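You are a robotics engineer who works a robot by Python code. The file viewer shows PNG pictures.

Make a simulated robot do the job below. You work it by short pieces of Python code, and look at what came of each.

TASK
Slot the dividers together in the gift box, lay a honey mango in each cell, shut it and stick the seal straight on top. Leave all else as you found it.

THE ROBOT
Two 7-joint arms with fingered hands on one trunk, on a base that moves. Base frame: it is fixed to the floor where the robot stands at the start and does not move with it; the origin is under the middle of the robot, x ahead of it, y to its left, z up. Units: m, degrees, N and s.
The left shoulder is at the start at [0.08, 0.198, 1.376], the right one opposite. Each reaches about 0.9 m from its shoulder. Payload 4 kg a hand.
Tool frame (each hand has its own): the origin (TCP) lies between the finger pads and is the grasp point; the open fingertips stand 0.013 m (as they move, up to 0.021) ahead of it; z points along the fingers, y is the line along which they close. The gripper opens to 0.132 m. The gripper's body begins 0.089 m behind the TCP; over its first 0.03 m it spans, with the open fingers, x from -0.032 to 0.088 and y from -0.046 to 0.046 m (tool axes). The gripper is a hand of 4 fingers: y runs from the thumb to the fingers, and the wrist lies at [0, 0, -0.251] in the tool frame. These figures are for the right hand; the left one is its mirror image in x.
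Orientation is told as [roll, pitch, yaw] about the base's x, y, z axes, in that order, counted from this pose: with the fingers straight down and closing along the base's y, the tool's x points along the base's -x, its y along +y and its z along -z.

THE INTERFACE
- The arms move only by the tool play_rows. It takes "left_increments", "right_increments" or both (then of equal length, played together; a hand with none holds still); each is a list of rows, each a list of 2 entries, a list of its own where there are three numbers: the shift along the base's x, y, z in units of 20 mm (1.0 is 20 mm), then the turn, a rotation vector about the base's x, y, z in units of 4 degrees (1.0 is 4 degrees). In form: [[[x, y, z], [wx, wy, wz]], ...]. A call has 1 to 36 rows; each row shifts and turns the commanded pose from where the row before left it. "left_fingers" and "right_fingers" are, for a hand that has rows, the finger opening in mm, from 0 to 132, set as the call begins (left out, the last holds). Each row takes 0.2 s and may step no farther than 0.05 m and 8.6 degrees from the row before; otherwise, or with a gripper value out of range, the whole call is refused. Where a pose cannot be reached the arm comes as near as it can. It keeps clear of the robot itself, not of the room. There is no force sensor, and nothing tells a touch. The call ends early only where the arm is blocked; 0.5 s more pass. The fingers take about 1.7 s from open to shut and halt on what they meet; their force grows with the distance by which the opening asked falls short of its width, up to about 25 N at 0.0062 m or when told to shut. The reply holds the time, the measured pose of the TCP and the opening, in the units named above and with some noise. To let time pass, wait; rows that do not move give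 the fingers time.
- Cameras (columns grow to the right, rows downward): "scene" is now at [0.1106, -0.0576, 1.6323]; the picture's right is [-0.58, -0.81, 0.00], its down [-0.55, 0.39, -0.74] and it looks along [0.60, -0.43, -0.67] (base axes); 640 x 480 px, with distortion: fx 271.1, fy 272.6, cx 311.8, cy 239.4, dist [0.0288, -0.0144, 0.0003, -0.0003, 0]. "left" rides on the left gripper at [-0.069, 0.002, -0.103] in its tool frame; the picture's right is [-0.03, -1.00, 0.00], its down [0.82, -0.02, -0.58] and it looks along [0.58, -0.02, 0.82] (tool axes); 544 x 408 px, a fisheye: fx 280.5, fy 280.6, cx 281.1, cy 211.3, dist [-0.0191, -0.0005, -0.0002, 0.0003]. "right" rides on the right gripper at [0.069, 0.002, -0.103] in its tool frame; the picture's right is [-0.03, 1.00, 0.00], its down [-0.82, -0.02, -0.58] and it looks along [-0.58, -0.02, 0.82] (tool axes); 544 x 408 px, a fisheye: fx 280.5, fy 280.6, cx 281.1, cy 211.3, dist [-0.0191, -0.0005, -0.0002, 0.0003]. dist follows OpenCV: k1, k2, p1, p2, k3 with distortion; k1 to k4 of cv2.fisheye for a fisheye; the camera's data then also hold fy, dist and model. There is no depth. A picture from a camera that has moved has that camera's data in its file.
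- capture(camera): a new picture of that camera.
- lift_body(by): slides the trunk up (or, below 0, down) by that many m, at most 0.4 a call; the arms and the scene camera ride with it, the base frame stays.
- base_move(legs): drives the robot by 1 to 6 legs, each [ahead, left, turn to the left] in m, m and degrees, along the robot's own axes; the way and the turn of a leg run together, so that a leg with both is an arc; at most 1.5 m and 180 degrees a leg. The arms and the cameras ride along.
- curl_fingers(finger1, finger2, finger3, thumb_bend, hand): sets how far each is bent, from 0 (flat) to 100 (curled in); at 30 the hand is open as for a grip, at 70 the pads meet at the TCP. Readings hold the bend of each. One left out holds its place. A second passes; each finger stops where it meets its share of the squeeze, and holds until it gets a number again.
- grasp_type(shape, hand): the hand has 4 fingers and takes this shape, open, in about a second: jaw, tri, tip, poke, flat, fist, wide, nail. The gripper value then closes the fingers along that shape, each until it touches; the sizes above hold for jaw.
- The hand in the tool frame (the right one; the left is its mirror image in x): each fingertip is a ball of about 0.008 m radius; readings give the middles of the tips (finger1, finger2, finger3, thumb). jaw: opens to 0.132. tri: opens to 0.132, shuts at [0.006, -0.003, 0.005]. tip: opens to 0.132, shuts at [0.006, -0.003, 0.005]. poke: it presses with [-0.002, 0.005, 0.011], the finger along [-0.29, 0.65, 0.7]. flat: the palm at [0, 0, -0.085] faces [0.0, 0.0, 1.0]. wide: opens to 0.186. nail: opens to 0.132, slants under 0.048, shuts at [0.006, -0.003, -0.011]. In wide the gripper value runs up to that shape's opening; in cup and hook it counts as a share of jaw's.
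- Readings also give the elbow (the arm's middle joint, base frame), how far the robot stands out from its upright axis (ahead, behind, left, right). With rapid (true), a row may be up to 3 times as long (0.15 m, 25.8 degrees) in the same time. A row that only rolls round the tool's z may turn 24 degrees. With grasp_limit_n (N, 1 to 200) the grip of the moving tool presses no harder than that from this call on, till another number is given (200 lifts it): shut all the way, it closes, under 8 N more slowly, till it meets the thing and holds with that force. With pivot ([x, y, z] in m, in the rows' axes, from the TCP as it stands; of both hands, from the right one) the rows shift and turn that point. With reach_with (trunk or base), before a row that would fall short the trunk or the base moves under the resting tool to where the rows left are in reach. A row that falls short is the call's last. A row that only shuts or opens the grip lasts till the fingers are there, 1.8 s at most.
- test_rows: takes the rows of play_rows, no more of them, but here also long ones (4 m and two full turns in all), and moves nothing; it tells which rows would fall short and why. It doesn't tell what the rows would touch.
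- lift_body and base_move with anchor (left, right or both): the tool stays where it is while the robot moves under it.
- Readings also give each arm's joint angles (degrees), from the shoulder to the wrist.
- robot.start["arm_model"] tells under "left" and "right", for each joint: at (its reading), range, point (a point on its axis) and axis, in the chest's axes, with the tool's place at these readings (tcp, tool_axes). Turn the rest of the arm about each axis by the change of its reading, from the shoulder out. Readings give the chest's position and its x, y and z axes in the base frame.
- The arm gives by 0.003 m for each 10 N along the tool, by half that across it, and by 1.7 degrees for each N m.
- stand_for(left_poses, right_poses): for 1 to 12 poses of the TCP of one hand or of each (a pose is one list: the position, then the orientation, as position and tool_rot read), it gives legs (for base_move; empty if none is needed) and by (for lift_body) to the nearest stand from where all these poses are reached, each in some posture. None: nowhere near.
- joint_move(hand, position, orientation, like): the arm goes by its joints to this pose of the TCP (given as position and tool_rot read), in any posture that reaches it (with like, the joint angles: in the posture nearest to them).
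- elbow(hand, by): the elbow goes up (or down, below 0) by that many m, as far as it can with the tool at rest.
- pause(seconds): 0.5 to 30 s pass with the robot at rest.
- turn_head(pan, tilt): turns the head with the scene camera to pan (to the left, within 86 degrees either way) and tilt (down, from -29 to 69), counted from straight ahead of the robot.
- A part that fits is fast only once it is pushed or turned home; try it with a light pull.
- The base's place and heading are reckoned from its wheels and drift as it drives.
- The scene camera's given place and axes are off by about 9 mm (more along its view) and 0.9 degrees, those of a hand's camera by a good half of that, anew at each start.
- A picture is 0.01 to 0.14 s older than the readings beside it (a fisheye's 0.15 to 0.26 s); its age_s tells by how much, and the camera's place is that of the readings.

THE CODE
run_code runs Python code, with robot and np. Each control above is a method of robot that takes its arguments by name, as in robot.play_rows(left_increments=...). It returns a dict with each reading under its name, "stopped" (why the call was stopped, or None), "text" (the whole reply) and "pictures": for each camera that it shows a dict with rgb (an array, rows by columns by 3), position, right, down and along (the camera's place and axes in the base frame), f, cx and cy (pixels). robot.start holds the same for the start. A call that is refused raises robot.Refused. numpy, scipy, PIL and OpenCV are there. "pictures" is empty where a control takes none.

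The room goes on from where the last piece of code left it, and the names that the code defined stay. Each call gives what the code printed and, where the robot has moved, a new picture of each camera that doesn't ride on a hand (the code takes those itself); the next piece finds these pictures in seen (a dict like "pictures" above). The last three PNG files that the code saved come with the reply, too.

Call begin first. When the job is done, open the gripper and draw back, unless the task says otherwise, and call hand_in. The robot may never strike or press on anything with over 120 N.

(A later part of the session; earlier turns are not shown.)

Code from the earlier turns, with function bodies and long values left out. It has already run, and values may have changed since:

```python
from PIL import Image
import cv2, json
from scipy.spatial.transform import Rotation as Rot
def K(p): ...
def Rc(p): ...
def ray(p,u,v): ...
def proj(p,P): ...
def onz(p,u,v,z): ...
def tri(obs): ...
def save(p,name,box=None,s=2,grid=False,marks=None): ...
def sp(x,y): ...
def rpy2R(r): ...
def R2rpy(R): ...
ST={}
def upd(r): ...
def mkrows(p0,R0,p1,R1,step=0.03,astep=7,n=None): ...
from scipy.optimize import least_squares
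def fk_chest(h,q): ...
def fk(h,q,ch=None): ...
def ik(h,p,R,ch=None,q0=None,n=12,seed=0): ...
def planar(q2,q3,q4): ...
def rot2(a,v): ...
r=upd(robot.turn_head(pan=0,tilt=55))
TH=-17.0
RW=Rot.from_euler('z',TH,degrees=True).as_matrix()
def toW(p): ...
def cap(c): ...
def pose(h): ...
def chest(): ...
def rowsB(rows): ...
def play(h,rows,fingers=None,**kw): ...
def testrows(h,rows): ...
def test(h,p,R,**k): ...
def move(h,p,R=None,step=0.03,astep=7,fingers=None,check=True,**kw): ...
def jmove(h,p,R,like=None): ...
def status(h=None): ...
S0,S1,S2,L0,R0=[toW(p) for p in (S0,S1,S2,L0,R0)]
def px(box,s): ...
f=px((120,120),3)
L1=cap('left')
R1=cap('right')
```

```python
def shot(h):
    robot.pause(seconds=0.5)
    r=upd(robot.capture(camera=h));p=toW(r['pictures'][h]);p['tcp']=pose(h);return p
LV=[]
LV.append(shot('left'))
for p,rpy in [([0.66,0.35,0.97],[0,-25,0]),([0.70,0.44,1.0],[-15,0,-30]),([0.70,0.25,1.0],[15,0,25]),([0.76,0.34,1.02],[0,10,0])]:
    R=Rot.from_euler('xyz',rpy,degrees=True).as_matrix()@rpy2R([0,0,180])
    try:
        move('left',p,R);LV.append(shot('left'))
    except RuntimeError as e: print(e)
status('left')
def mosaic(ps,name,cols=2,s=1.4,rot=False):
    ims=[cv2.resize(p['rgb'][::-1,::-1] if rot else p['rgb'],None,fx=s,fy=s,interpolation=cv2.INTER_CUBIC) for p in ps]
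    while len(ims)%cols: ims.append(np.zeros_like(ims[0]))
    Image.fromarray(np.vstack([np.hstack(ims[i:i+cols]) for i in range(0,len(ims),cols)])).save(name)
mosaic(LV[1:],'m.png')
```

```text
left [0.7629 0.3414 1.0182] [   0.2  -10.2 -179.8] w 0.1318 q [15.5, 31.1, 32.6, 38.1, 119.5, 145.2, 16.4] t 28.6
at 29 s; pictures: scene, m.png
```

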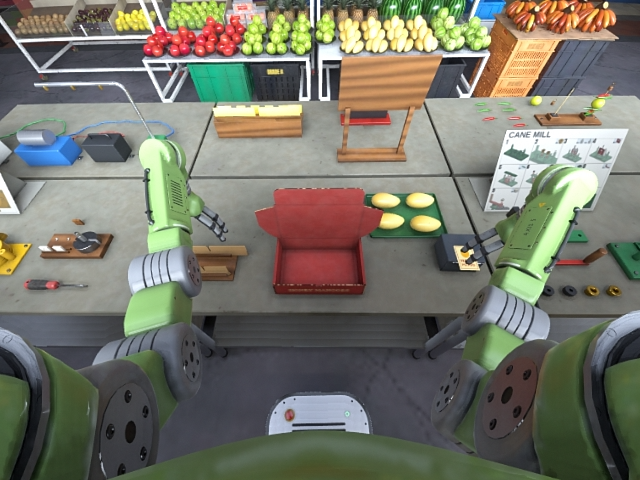

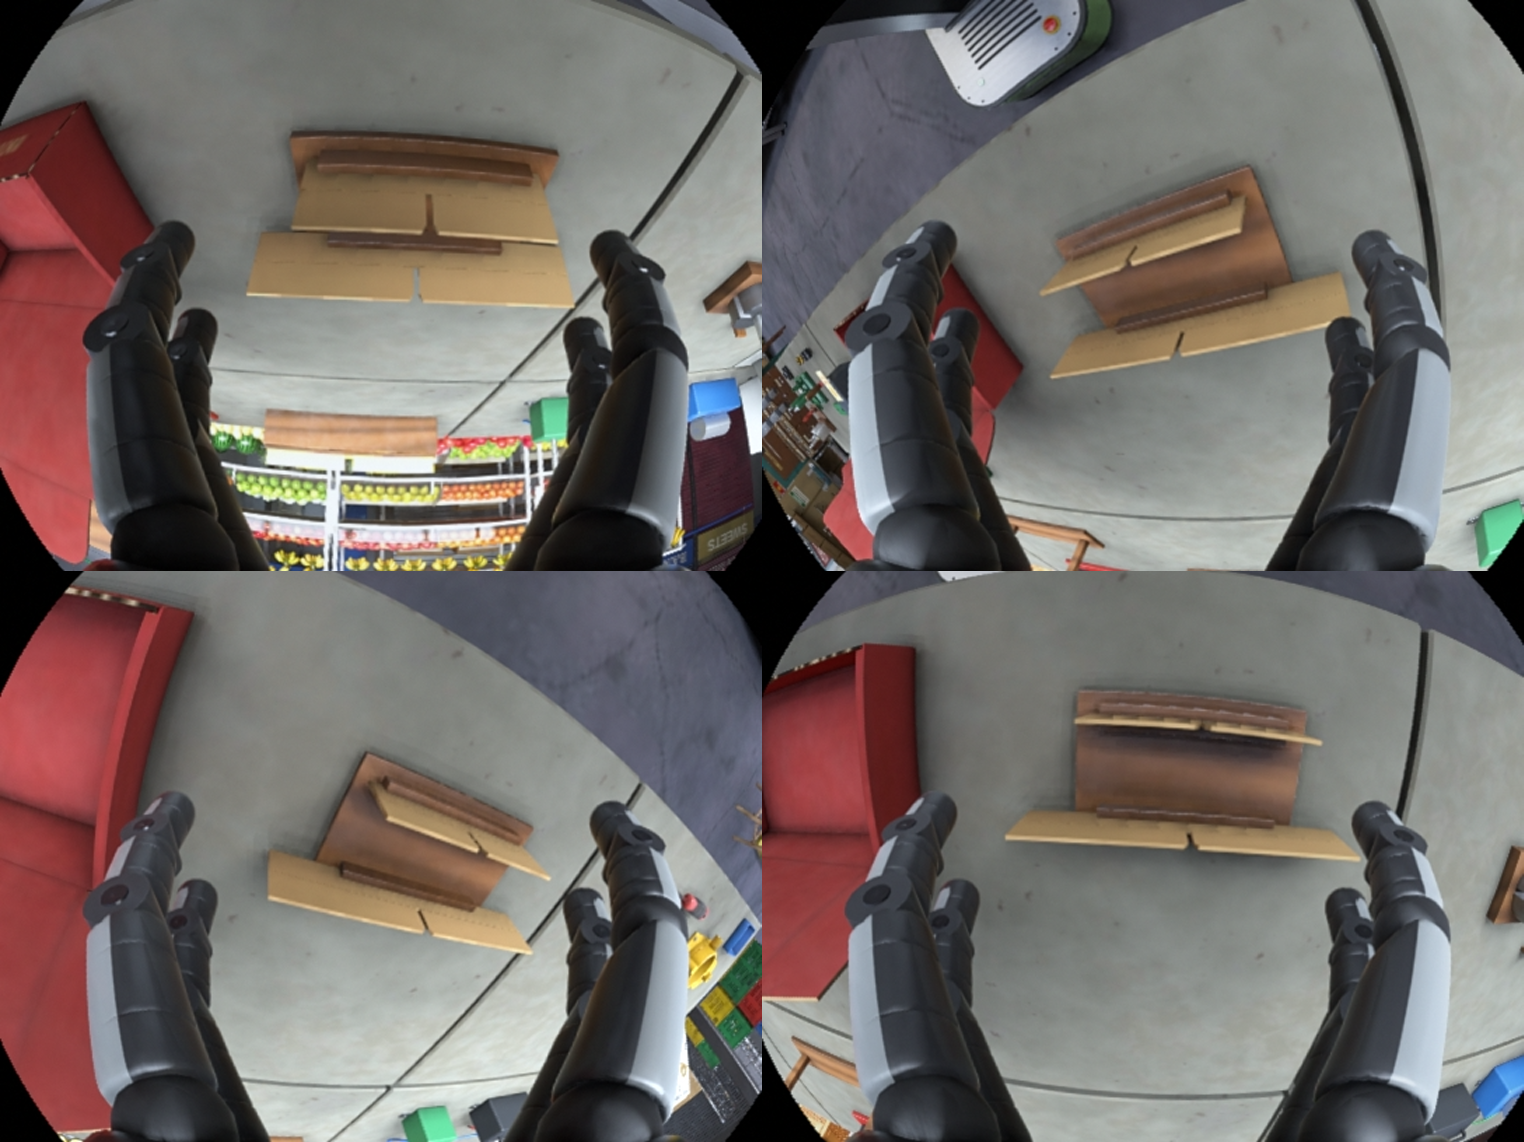

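```python
def crops(items,name,s=5,grid=10,marks=None):
    ims=[]
    for p,box in items:
        save(p,'/tmp/_t.png',box,s,grid,marks);ims.append(np.array(Image.open('/tmp/_t.png')))
    w=max(i.shape[1] for i in ims)
    Image.fromarray(np.vstack([np.pad(i,((0,0),(0,w-i.shape[1]),(0,0))) for i in ims])).save(name)
crops([(LV[0],(170,150,420,270)),(LV[1],(170,85,420,230))],'a.png')
crops([(LV[2],(185,110,435,280))],'b.png')
crops([(LV[3],(180,120,440,280)),(LV[4],(170,75,430,215))],'c.png')
```

```text
at 29 s; pictures: b.png, _t.png, c.png
```

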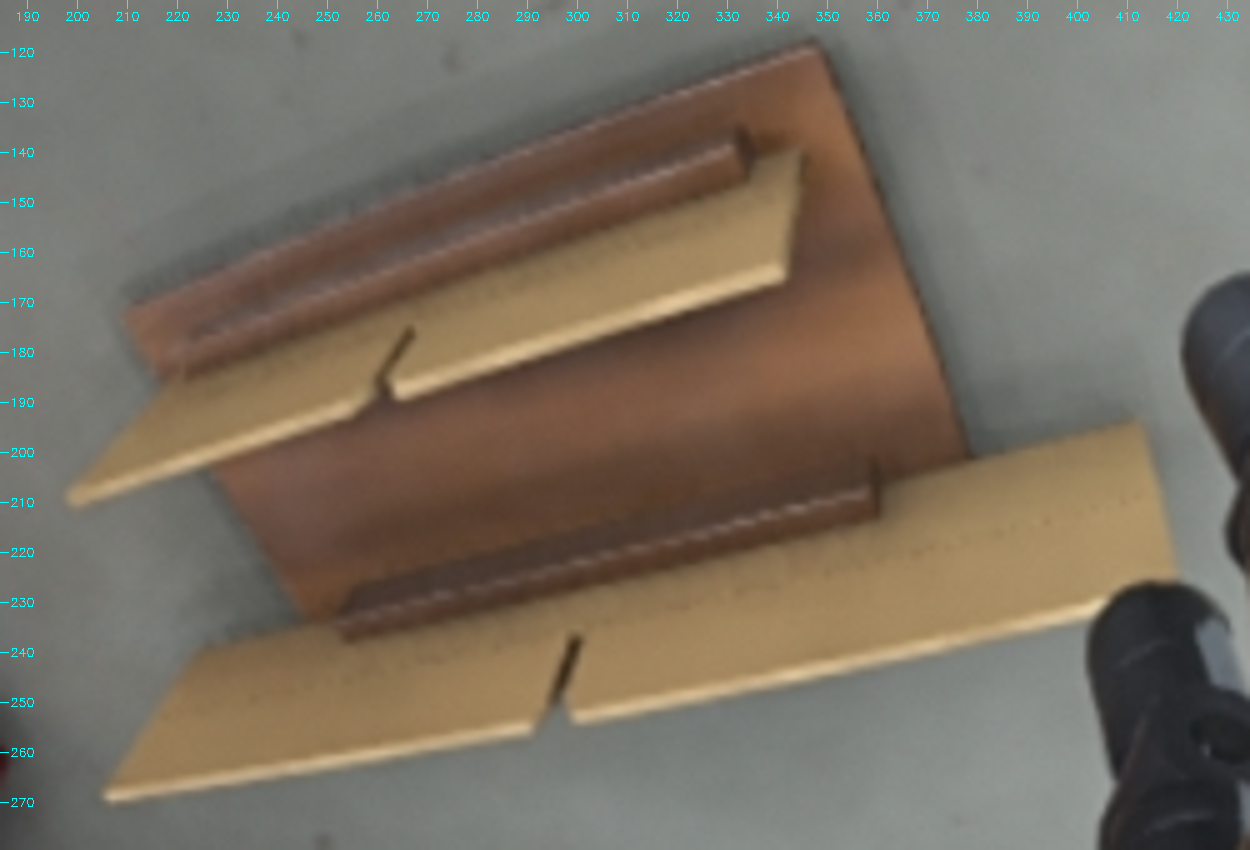

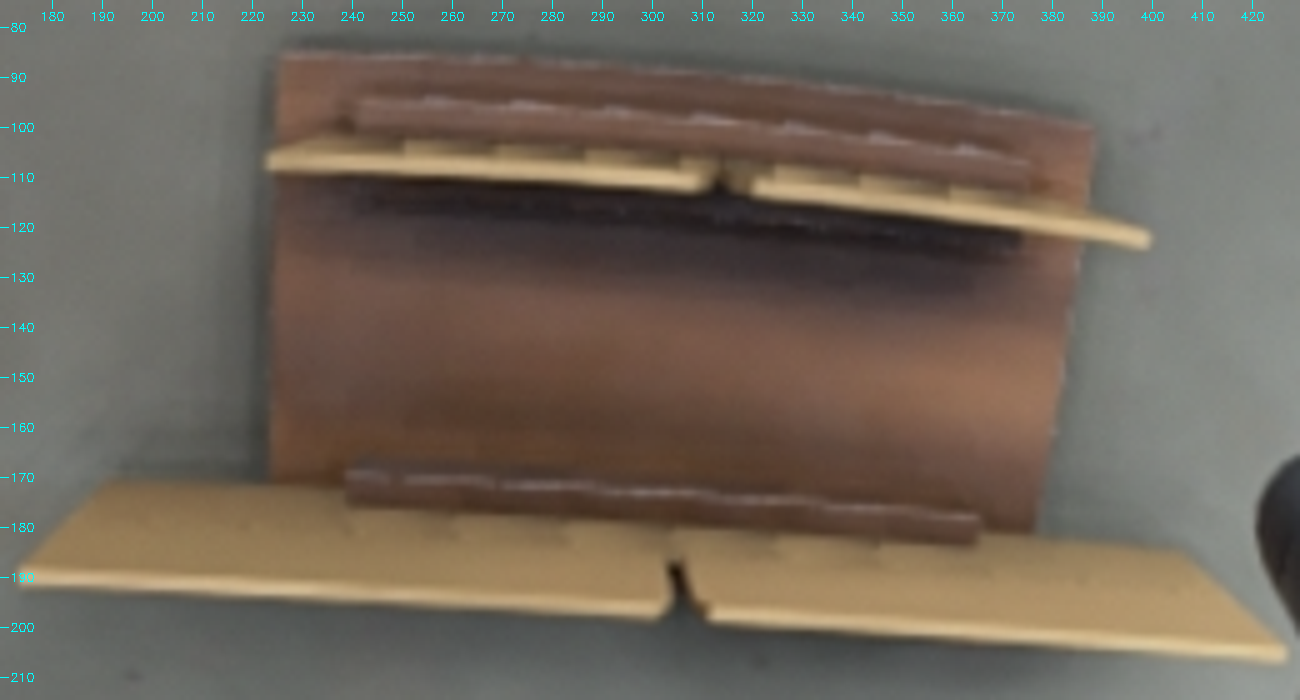

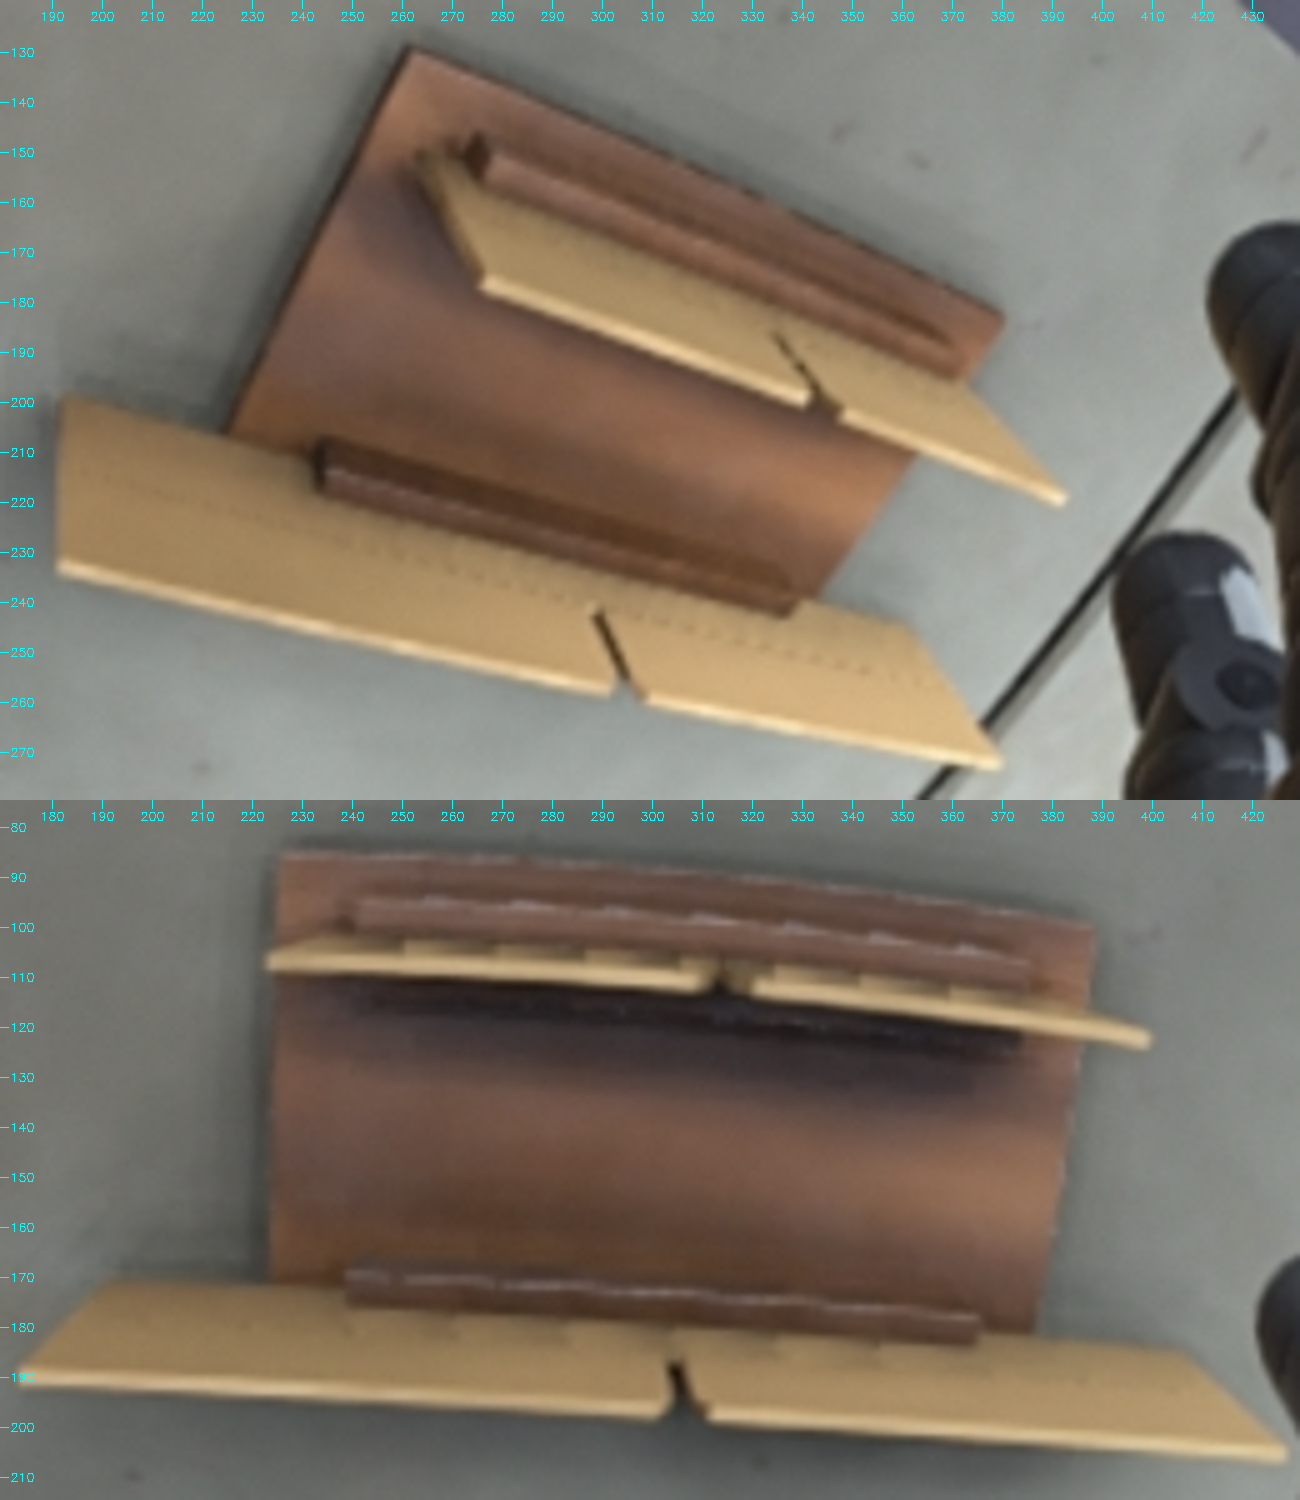

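```python
def render(p,box=None,s=2,grid=False,marks=None,lines=None,gain=1):
    im=p['rgb']
    if gain!=1: im=(255*(im/255.)**(1/gain)).astype(np.uint8)
    if box is None: box=(0,0,im.shape[1],im.shape[0])
    x0,y0,x1,y1=box
    I=np.array(Image.fromarray(im).crop(box).resize((int((x1-x0)*s),int((y1-y0)*s)),Image.BICUBIC))
    if grid:
        for x in range((x0//grid+1)*grid,x1,grid):
            X=int((x-x0+.5)*s);cv2.line(I,(X,0),(X,8),(0,255,255),1);cv2.putText(I,str(x),(X-12,20),0,.4,(0,255,255),1)
        for y in range((y0//grid+1)*grid,y1,grid):
            Y=int((y-y0+.5)*s);cv2.line(I,(0,Y),(8,Y),(0,255,255),1);cv2.putText(I,str(y),(10,Y+4),0,.4,(0,255,255),1)
    T=lambda uv:np.round((uv-[x0,y0]+.5)*s-.5).astype(np.int32)
    if marks is not None:
        for a in T(proj(p,marks)): cv2.drawMarker(I,(int(a[0]),int(a[1])),(0,255,0),cv2.MARKER_CROSS,9,1)
    if lines is not None:
        for L in lines:
            L=np.array(L);pts=np.vstack([np.linspace(L[i],L[i+1],12) for i in range(len(L)-1)])
            cv2.polylines(I,[T(proj(p,pts))],False,(0,255,0),1)
    return I
def save(p,name,box=None,s=2,grid=False,marks=None,lines=None,gain=1): Image.fromarray(render(p,box,s,grid,marks,lines,gain)).save(name)
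def crops(items,name,s=5,grid=10,marks=None,lines=None,gain=1):
    ims=[render(p,box,s,grid,marks,lines,gain) for p,box in items]
    w=max(i.shape[1] for i in ims)
    Image.fromarray(np.vstack([np.pad(i,((0,0),(0,w-i.shape[1]),(0,0))) for i in ims])).save(name)
crops([(LV[0],(170,150,420,270)),(LV[1],(170,85,420,230))],'a.png')
```

```text
at 29 s; pictures: a.png
```

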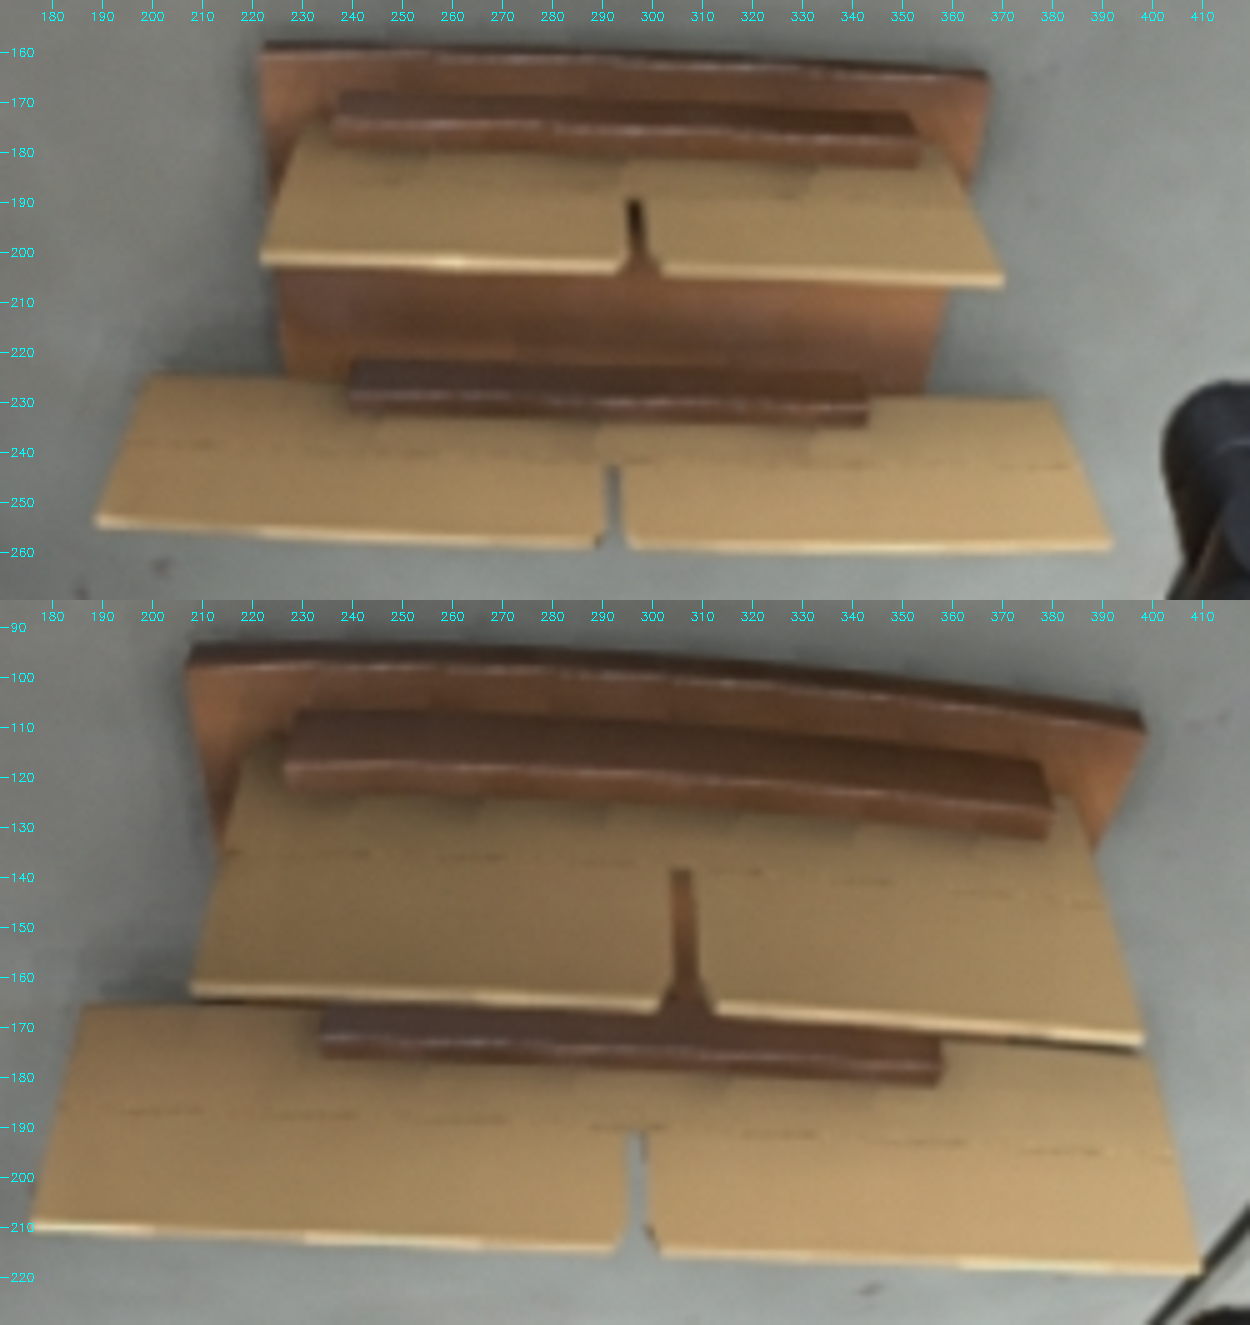

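```python
picks=[
((170,150),dict(sR=(261,258),sL=(1004,279),lR=(96,521),lL=(1112,544),lbR=(147,374),lbL=(1053,399),bR=(260,54),bL=(990,82),A=(161,566),ss=(635,198),ls=(613,463))),
((170,85),dict(sR=(191,389),sL=(1144,439),lR=(32,625),lL=(1203,668),lbR=(84,406),bR=(186,65),bL=(1147,128),ss=(681,268),ls=(636,529))),
((185,110),dict(sR=(68,498),sL=(784,272),lR=(105,795),lbR=(200,650),lbL=(1140,422),bR=(125,312),bL=(818,42),ss=(411,327),ls=(577,635),A=(322,843))),
((180,120),dict(sR=(481,283),sL=(1067,499),lR=(57,567),lL=(1002,765),lbR=(63,394),lbL=(912,626),bR=(411,46),bL=(1006,319),ss=(777,333),ls=(597,610),A=(202,767))),
((170,75),dict(sR=(266,161),sL=(1151,241),lR=(19,575),lL=(1288,654),lbR=(108,482),lbL=(1190,552),bR=(279,54),bL=(1095,127),ls=(675,560),A=(133,676)))]
def corr(p,x):
    q=dict(p);R=Rc(p);q['position']=p['position']+R@x[:3]
    R2=R@Rot.from_rotvec(x[3:6]).as_matrix();q['right'],q['down'],q['along']=R2.T
    return q
def bundle(views,obs,x0=None,fixmount=False,sig=0.4):
    names=sorted({n for o in obs for n in o})
    names=[n for n in names if sum(n in o for o in obs)>1]
    X0=np.array([tri([(v,*o[n]) for v,o in zip(views,obs) if n in o])[0] for n in names])
    nv=len(views)
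    def f(x):
        X=x[6+6*nv:].reshape(-1,3);r=[x[:3]/0.004,x[3:6]/np.radians(0.4)]
        for i,(v,o) in enumerate(zip(views,obs)):
            d=x[6+6*i:12+6*i];r+= [d[:3]/0.0004,d[3:]/np.radians(0.08)]
            vv=corr(corr(v,x[:6]),d);idx=[j for j,n in enumerate(names) if n in o]
            r.append(((proj(vv,X[idx])-np.array([o[names[j]] for j in idx]))/sig).ravel())
        return np.concatenate(r)
    s=least_squares(f,np.r_[np.zeros(6+6*nv),X0.ravel()],loss='soft_l1',x_scale='jac')
    cov=np.linalg.inv(s.jac.T@s.jac)
    print('rms',np.sqrt(np.mean(s.fun**2)),'mount',s.x[:3],np.degrees(s.x[3:6]),'sd',np.sqrt(np.diag(cov))[:3],np.degrees(np.sqrt(np.diag(cov))[3:6]))
    return s.x[:6],dict(zip(names,s.x[6+6*nv:].reshape(-1,3)))
obsL=[{n:px(o,5)(*v) for n,v in d.items()} for o,d in picks]
mL,PT=bundle(LV,obsL)
for k,v in PT.items(): print(k,v)
print(np.linalg.norm(PT['sR']-PT['sL']),np.linalg.norm(PT['lR']-PT['lL']))
for v in LV:
    p,R=v['tcp'];print(R.T@(v['position']-p),R.T@v['along'],R.T@v['right'])
```

```text
rms 6.444159515200193 mount [ 0.0015 -0.0067  0.0017] [-0.0258 -0.5415  0.0098] sd [0.002  0.0015 0.0025] [0.1829 0.2528 0.2409]
A [0.8172 0.2688 0.8932]
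bL [0.7088 0.46   0.8246]
bR [0.7025 0.2807 0.8249]
lL [0.8091 0.4964 0.8865]
lR [0.7999 0.237  0.8866]
lbL [0.8078 0.4961 0.8281]
lbR [0.7993 0.2373 0.8271]
ls [0.8037 0.3667 0.8582]
sL [0.7277 0.4496 0.8861]
sR [0.722  0.29   0.8863]
ss [0.7229 0.3696 0.8595]
0.15964219755161313 0.2595376638452262
[-0.0699  0.0013 -0.1058] [ 0.5779 -0.0147  0.8161] [-0.0243 -0.9996 -0.0008]
[-0.0717 -0.0009 -0.1025] [ 0.5774 -0.008   0.8164] [-0.0217 -0.9997  0.0055]
[-0.0714  0.0013 -0.1036] [ 0.5774 -0.0158  0.8163] [-0.026  -0.9996 -0.0009]
[-0.0693  0.001  -0.103 ] [ 0.5771 -0.0142  0.8165] [-0.025  -0.9996  0.0003]
[-0.0721  0.0027 -0.1036] [ 0.581  -0.0189  0.8137] [-0.0284 -0.9995 -0.0028]
at 29 s; pictures: none, as the robot has not moved
```

```python
for o in obsL: o.pop('A',None)
mL,PT=bundle(LV,obsL)
for k,v in PT.items(): print(k,v)
print(np.linalg.norm(PT['sR']-PT['sL']),np.linalg.norm(PT['lR']-PT['lL']))
for i in range(6):
    r=upd(robot.capture(camera='left'));p=toW(r['pictures']['left']);print(pose('left')[0],R2rpy(pose('left')[1]),p['position'],p['along'])
```

```text
rms 0.801505733832975 mount [ 0.0019 -0.0062  0.0017] [ 0.0596 -0.5707 -0.007 ] sd [0.002  0.0015 0.0024] [0.1894 0.2548 0.2418]
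bL [0.7088 0.4603 0.8245]
bR [0.7024 0.2808 0.8248]
lL [0.8092 0.4966 0.8863]
lR [0.8    0.2372 0.8865]
lbL [0.8078 0.4963 0.8278]
lbR [0.7993 0.2375 0.8269]
ls [0.8038 0.3669 0.858 ]
sL [0.7278 0.4498 0.8861]
sR [0.722  0.2902 0.8863]
ss [0.7229 0.3699 0.8594]
0.15971785334871672 0.25959571635776646
[0.7629 0.3414 1.0182] [   0.2  -10.2 -179.8] [0.7104 0.3389 1.1329] [ 0.4277  0.0175 -0.9038]
[0.7629 0.3414 1.0182] [   0.2  -10.2 -179.8] [0.7104 0.3389 1.1329] [ 0.4277  0.0175 -0.9038]
[0.7629 0.3414 1.0182] [   0.2  -10.2 -179.8] [0.7104 0.3389 1.1329] [ 0.4277  0.0175 -0.9038]
[0.7629 0.3414 1.0182] [   0.2  -10.2 -179.8] [0.7104 0.3389 1.1329] [ 0.4277  0.0175 -0.9038]
[0.7629 0.3414 1.0182] [   0.2  -10.2 -179.8] [0.7104 0.3389 1.1329] [ 0.4277  0.0175 -0.9038]
[0.7629 0.3414 1.0182] [   0.2  -10.2 -179.8] [0.7104 0.3389 1.1329] [ 0.4277  0.0175 -0.9038]
at 29 s; pictures: none, as the robot has not moved
```

```python
def Rd(rx=0,ry=0,rz=0,h='right'):
    return Rot.from_euler('xyz',[rx,ry,rz],degrees=True).as_matrix()@rpy2R([0,0,180 if h=='left' else 0])
BL=[];BR=[]
for p,a in [([0.76,0.30,1.03],[0,-10,-70]),([0.66,0.20,1.03],[0,-10,-35]),([0.64,0.05,1.02],[0,0,0])]:
    try:
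        move('left',p,Rd(*a,h='left'));BL.append(shot('left'))
    except RuntimeError as e: print(e)
move('left',[0.62,0.36,1.04],Rd(h='left'))
for p,a in [([0.72,-0.36,1.03],[0,-10,65]),([0.64,-0.24,1.03],[0,-10,35]),([0.62,-0.05,1.03],[0,-15,0]),([0.72,-0.04,1.0],[0,10,0])]:
    try:
        move('right',p,Rd(*a));BR.append(shot('right'))
    except RuntimeError as e: print(e)
status()
mosaic(BL,'l.png',rot=True);mosaic(BR,'r.png',rot=True)
```

```text
left [0.6186 0.3628 1.0417] [  0.2   0.3 179.9] w 0.1318 q [25.5, -21.4, 76.2, 58.7, 119.2, 149.2, 3.6] t 49.4
right [ 0.7163 -0.0389  1.0009] [0.2 9.9 0.1] w 0.132 q [-17.9, 20.2, 37.0, 47.2, 121.5, 150.2, 46.7] t 49.4
at 50 s; pictures: scene, l.png, r.png
```

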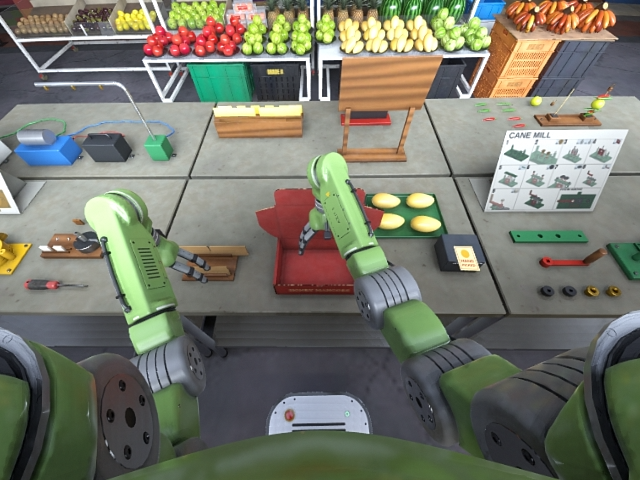

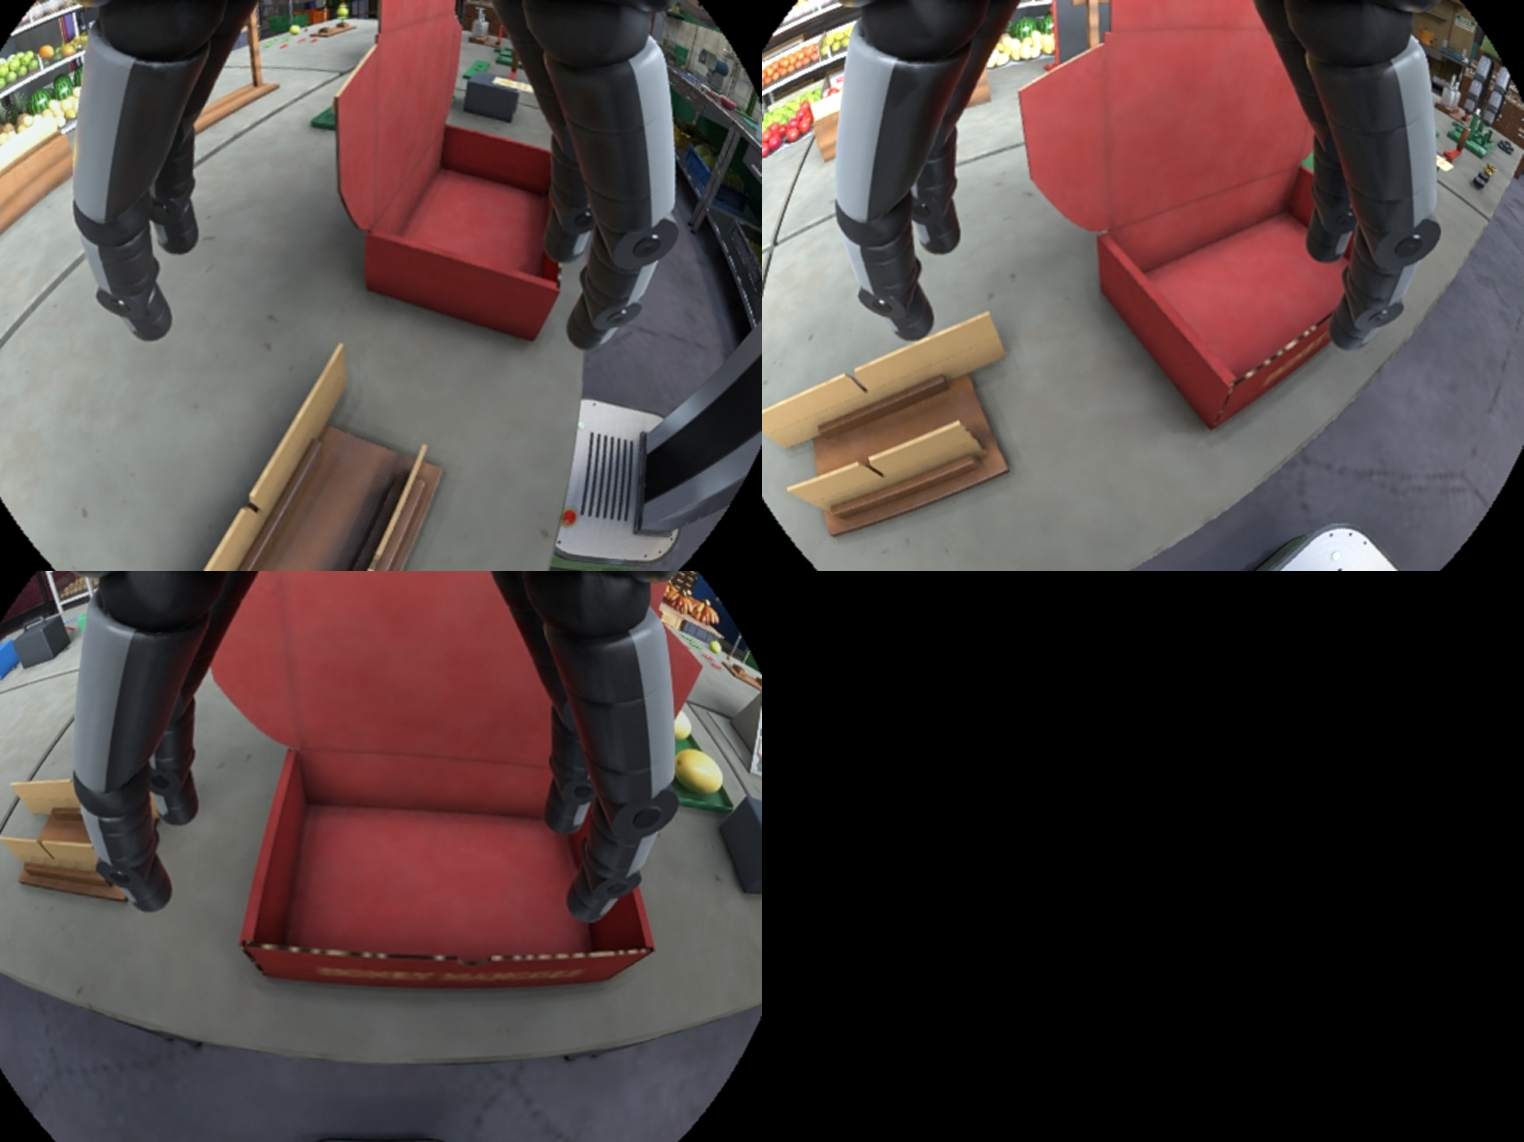

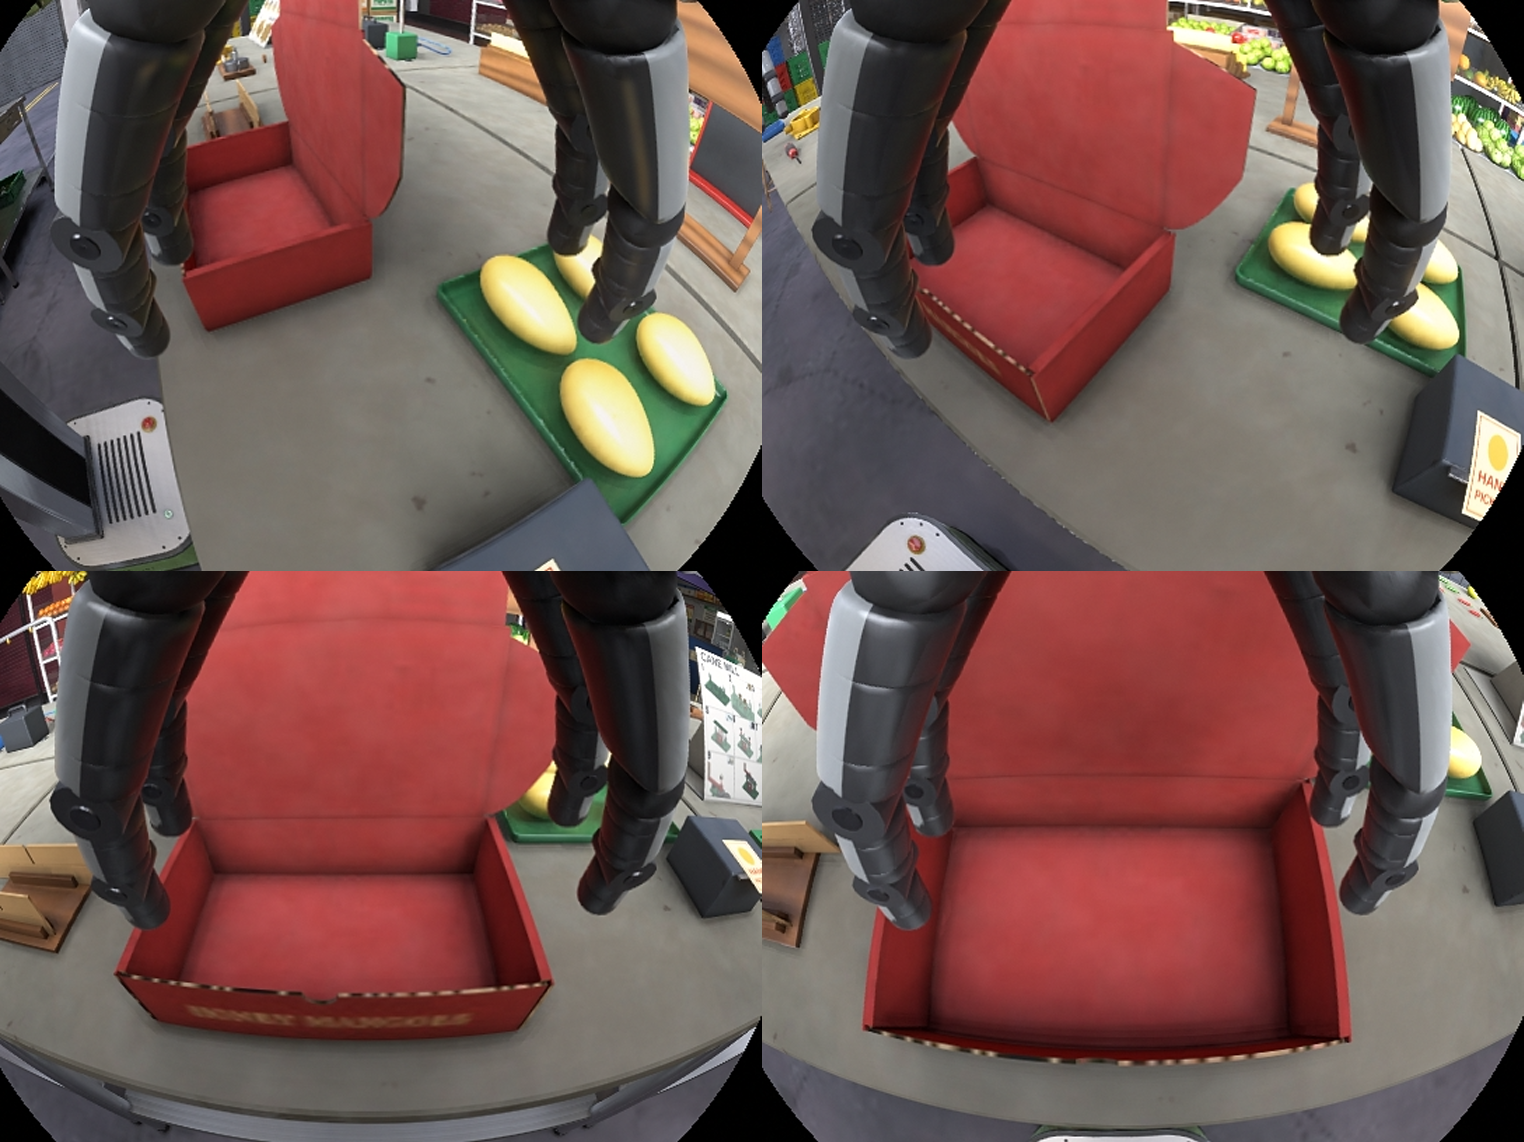

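```python
def up(p):
    q=dict(p);q['rgb']=np.ascontiguousarray(p['rgb'][::-1,::-1]);H,W=p['rgb'].shape[:2]
    q['cx']=W-1-p['cx'];q['cy']=H-1-p['cy'];q['right']=-p['right'];q['down']=-p['down'];return q
BRu=[up(p) for p in BR];BLu=[up(corr(p,mL)) for p in BL]
crops([(BRu[0],(110,20,330,250))],'a.png',s=5,gain=1.4)
crops([(BRu[1],(100,10,370,310))],'b.png',s=4,gain=1.4)
crops([(BRu[2],(70,160,420,345)),(BRu[3],(70,135,420,360))],'c.png',s=4,gain=1.4)
```

```text
at 50 s; pictures: a.png, b.png, c.png
```

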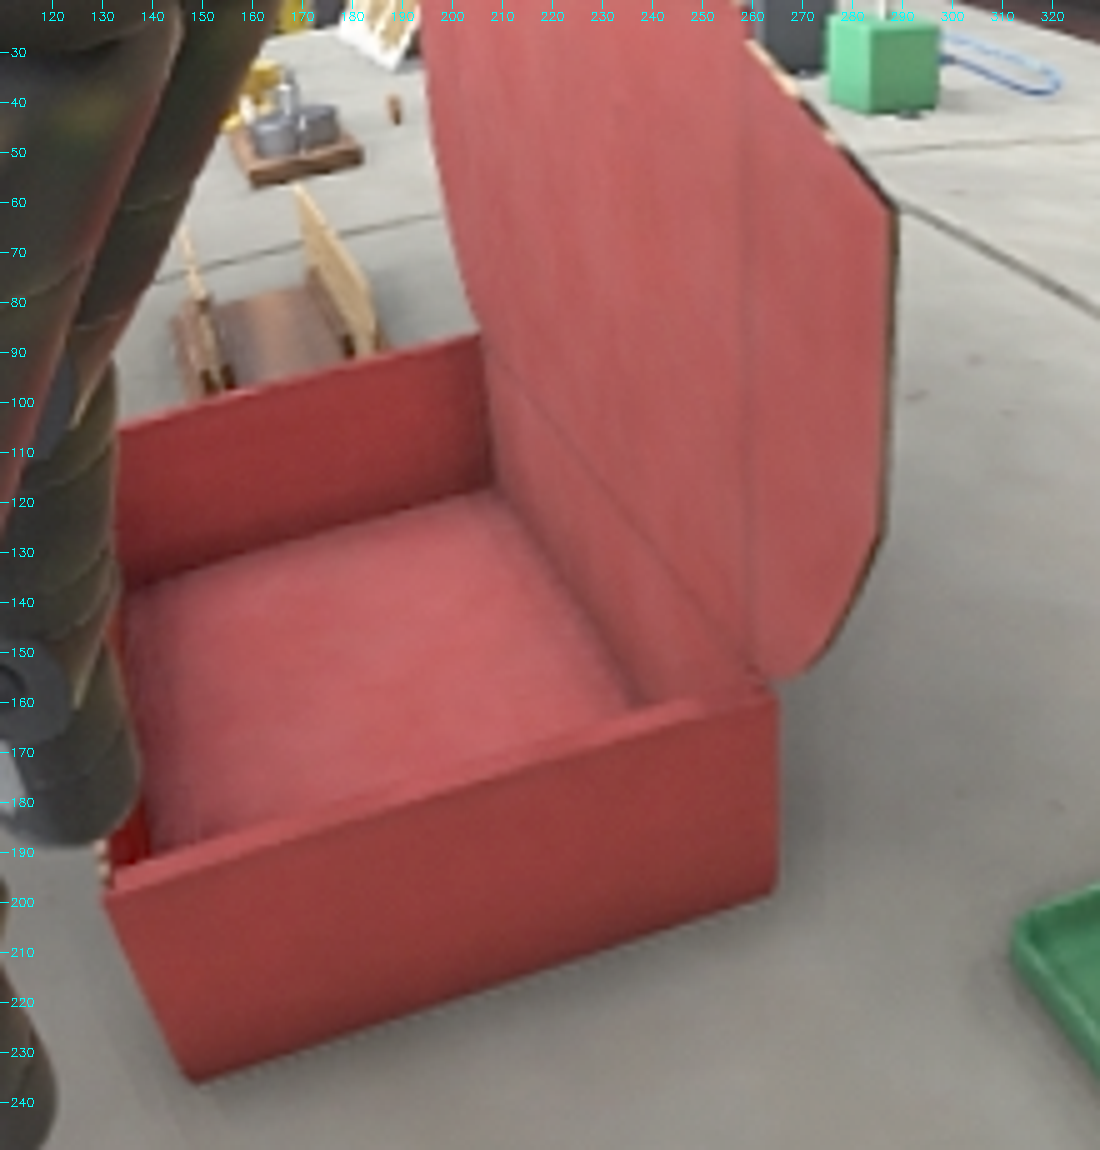

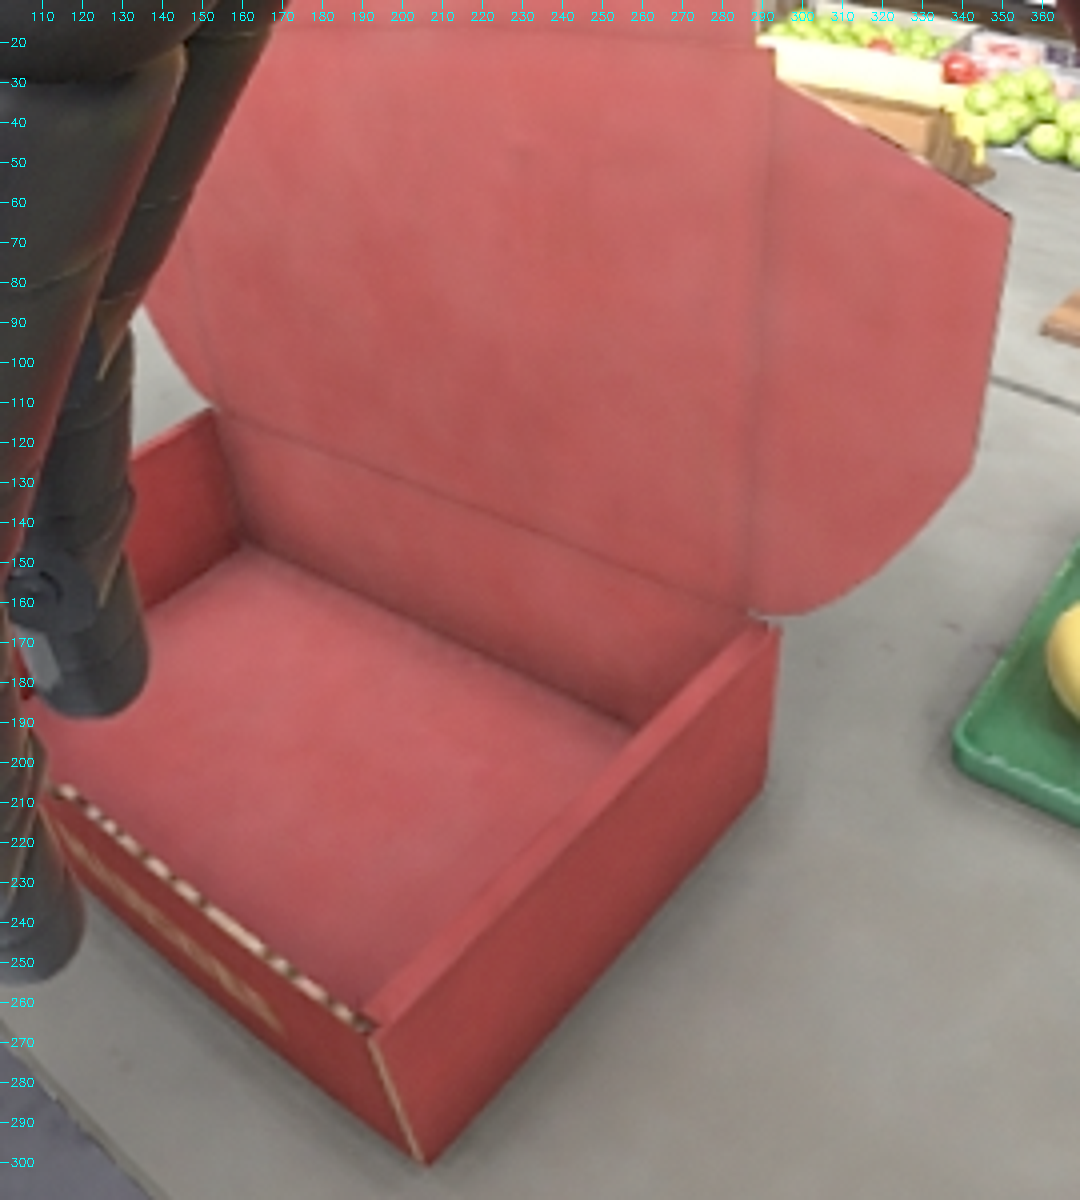

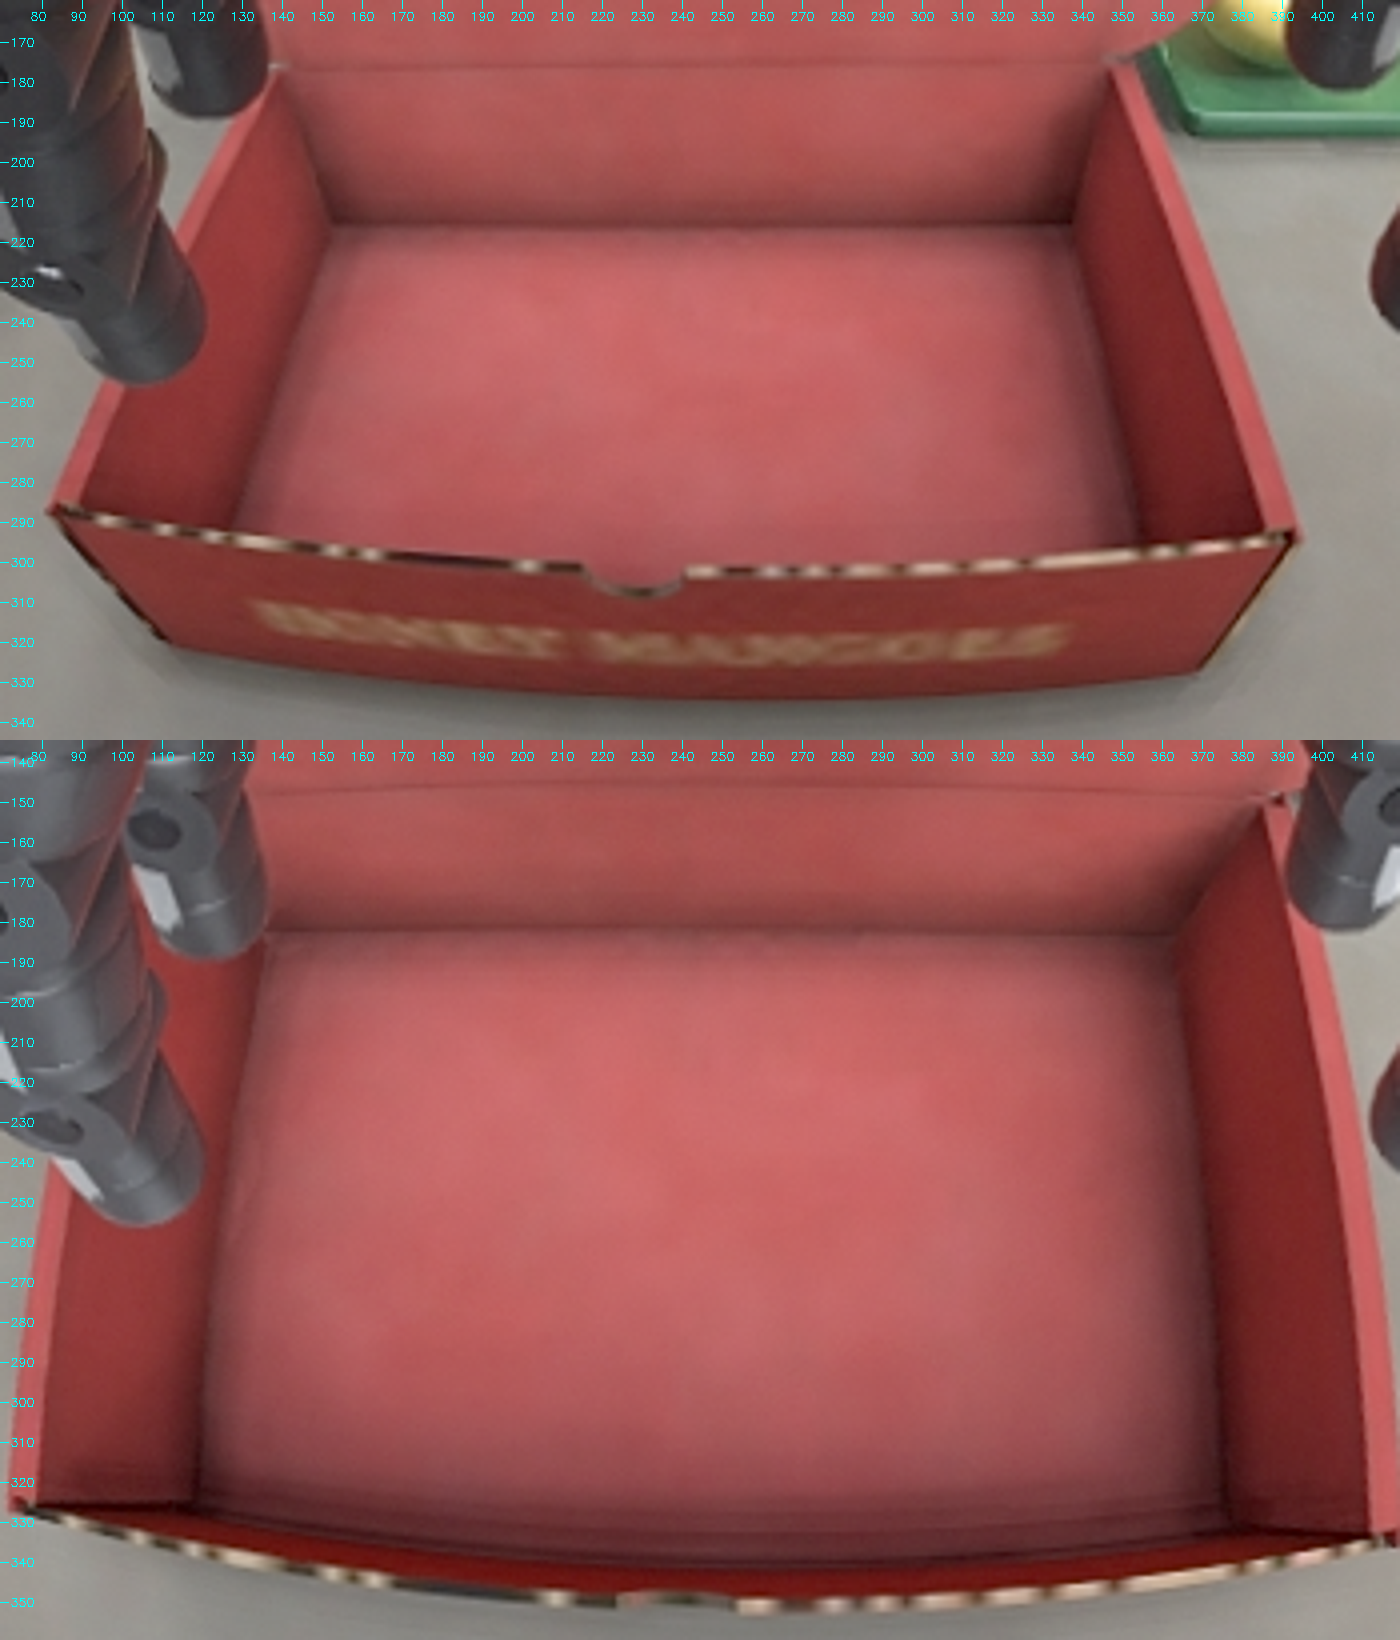

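```python
crops([(BLu[0],(220,0,420,255))],'a.png',s=5,gain=1.4)
crops([(BLu[1],(0,0,430,400))],'b.png',s=3,gain=1.4)
crops([(BLu[2],(140,30,520,310))],'c.png',s=4,gain=1.4)
```

```text
at 50 s; pictures: a.png, b.png, c.png
```

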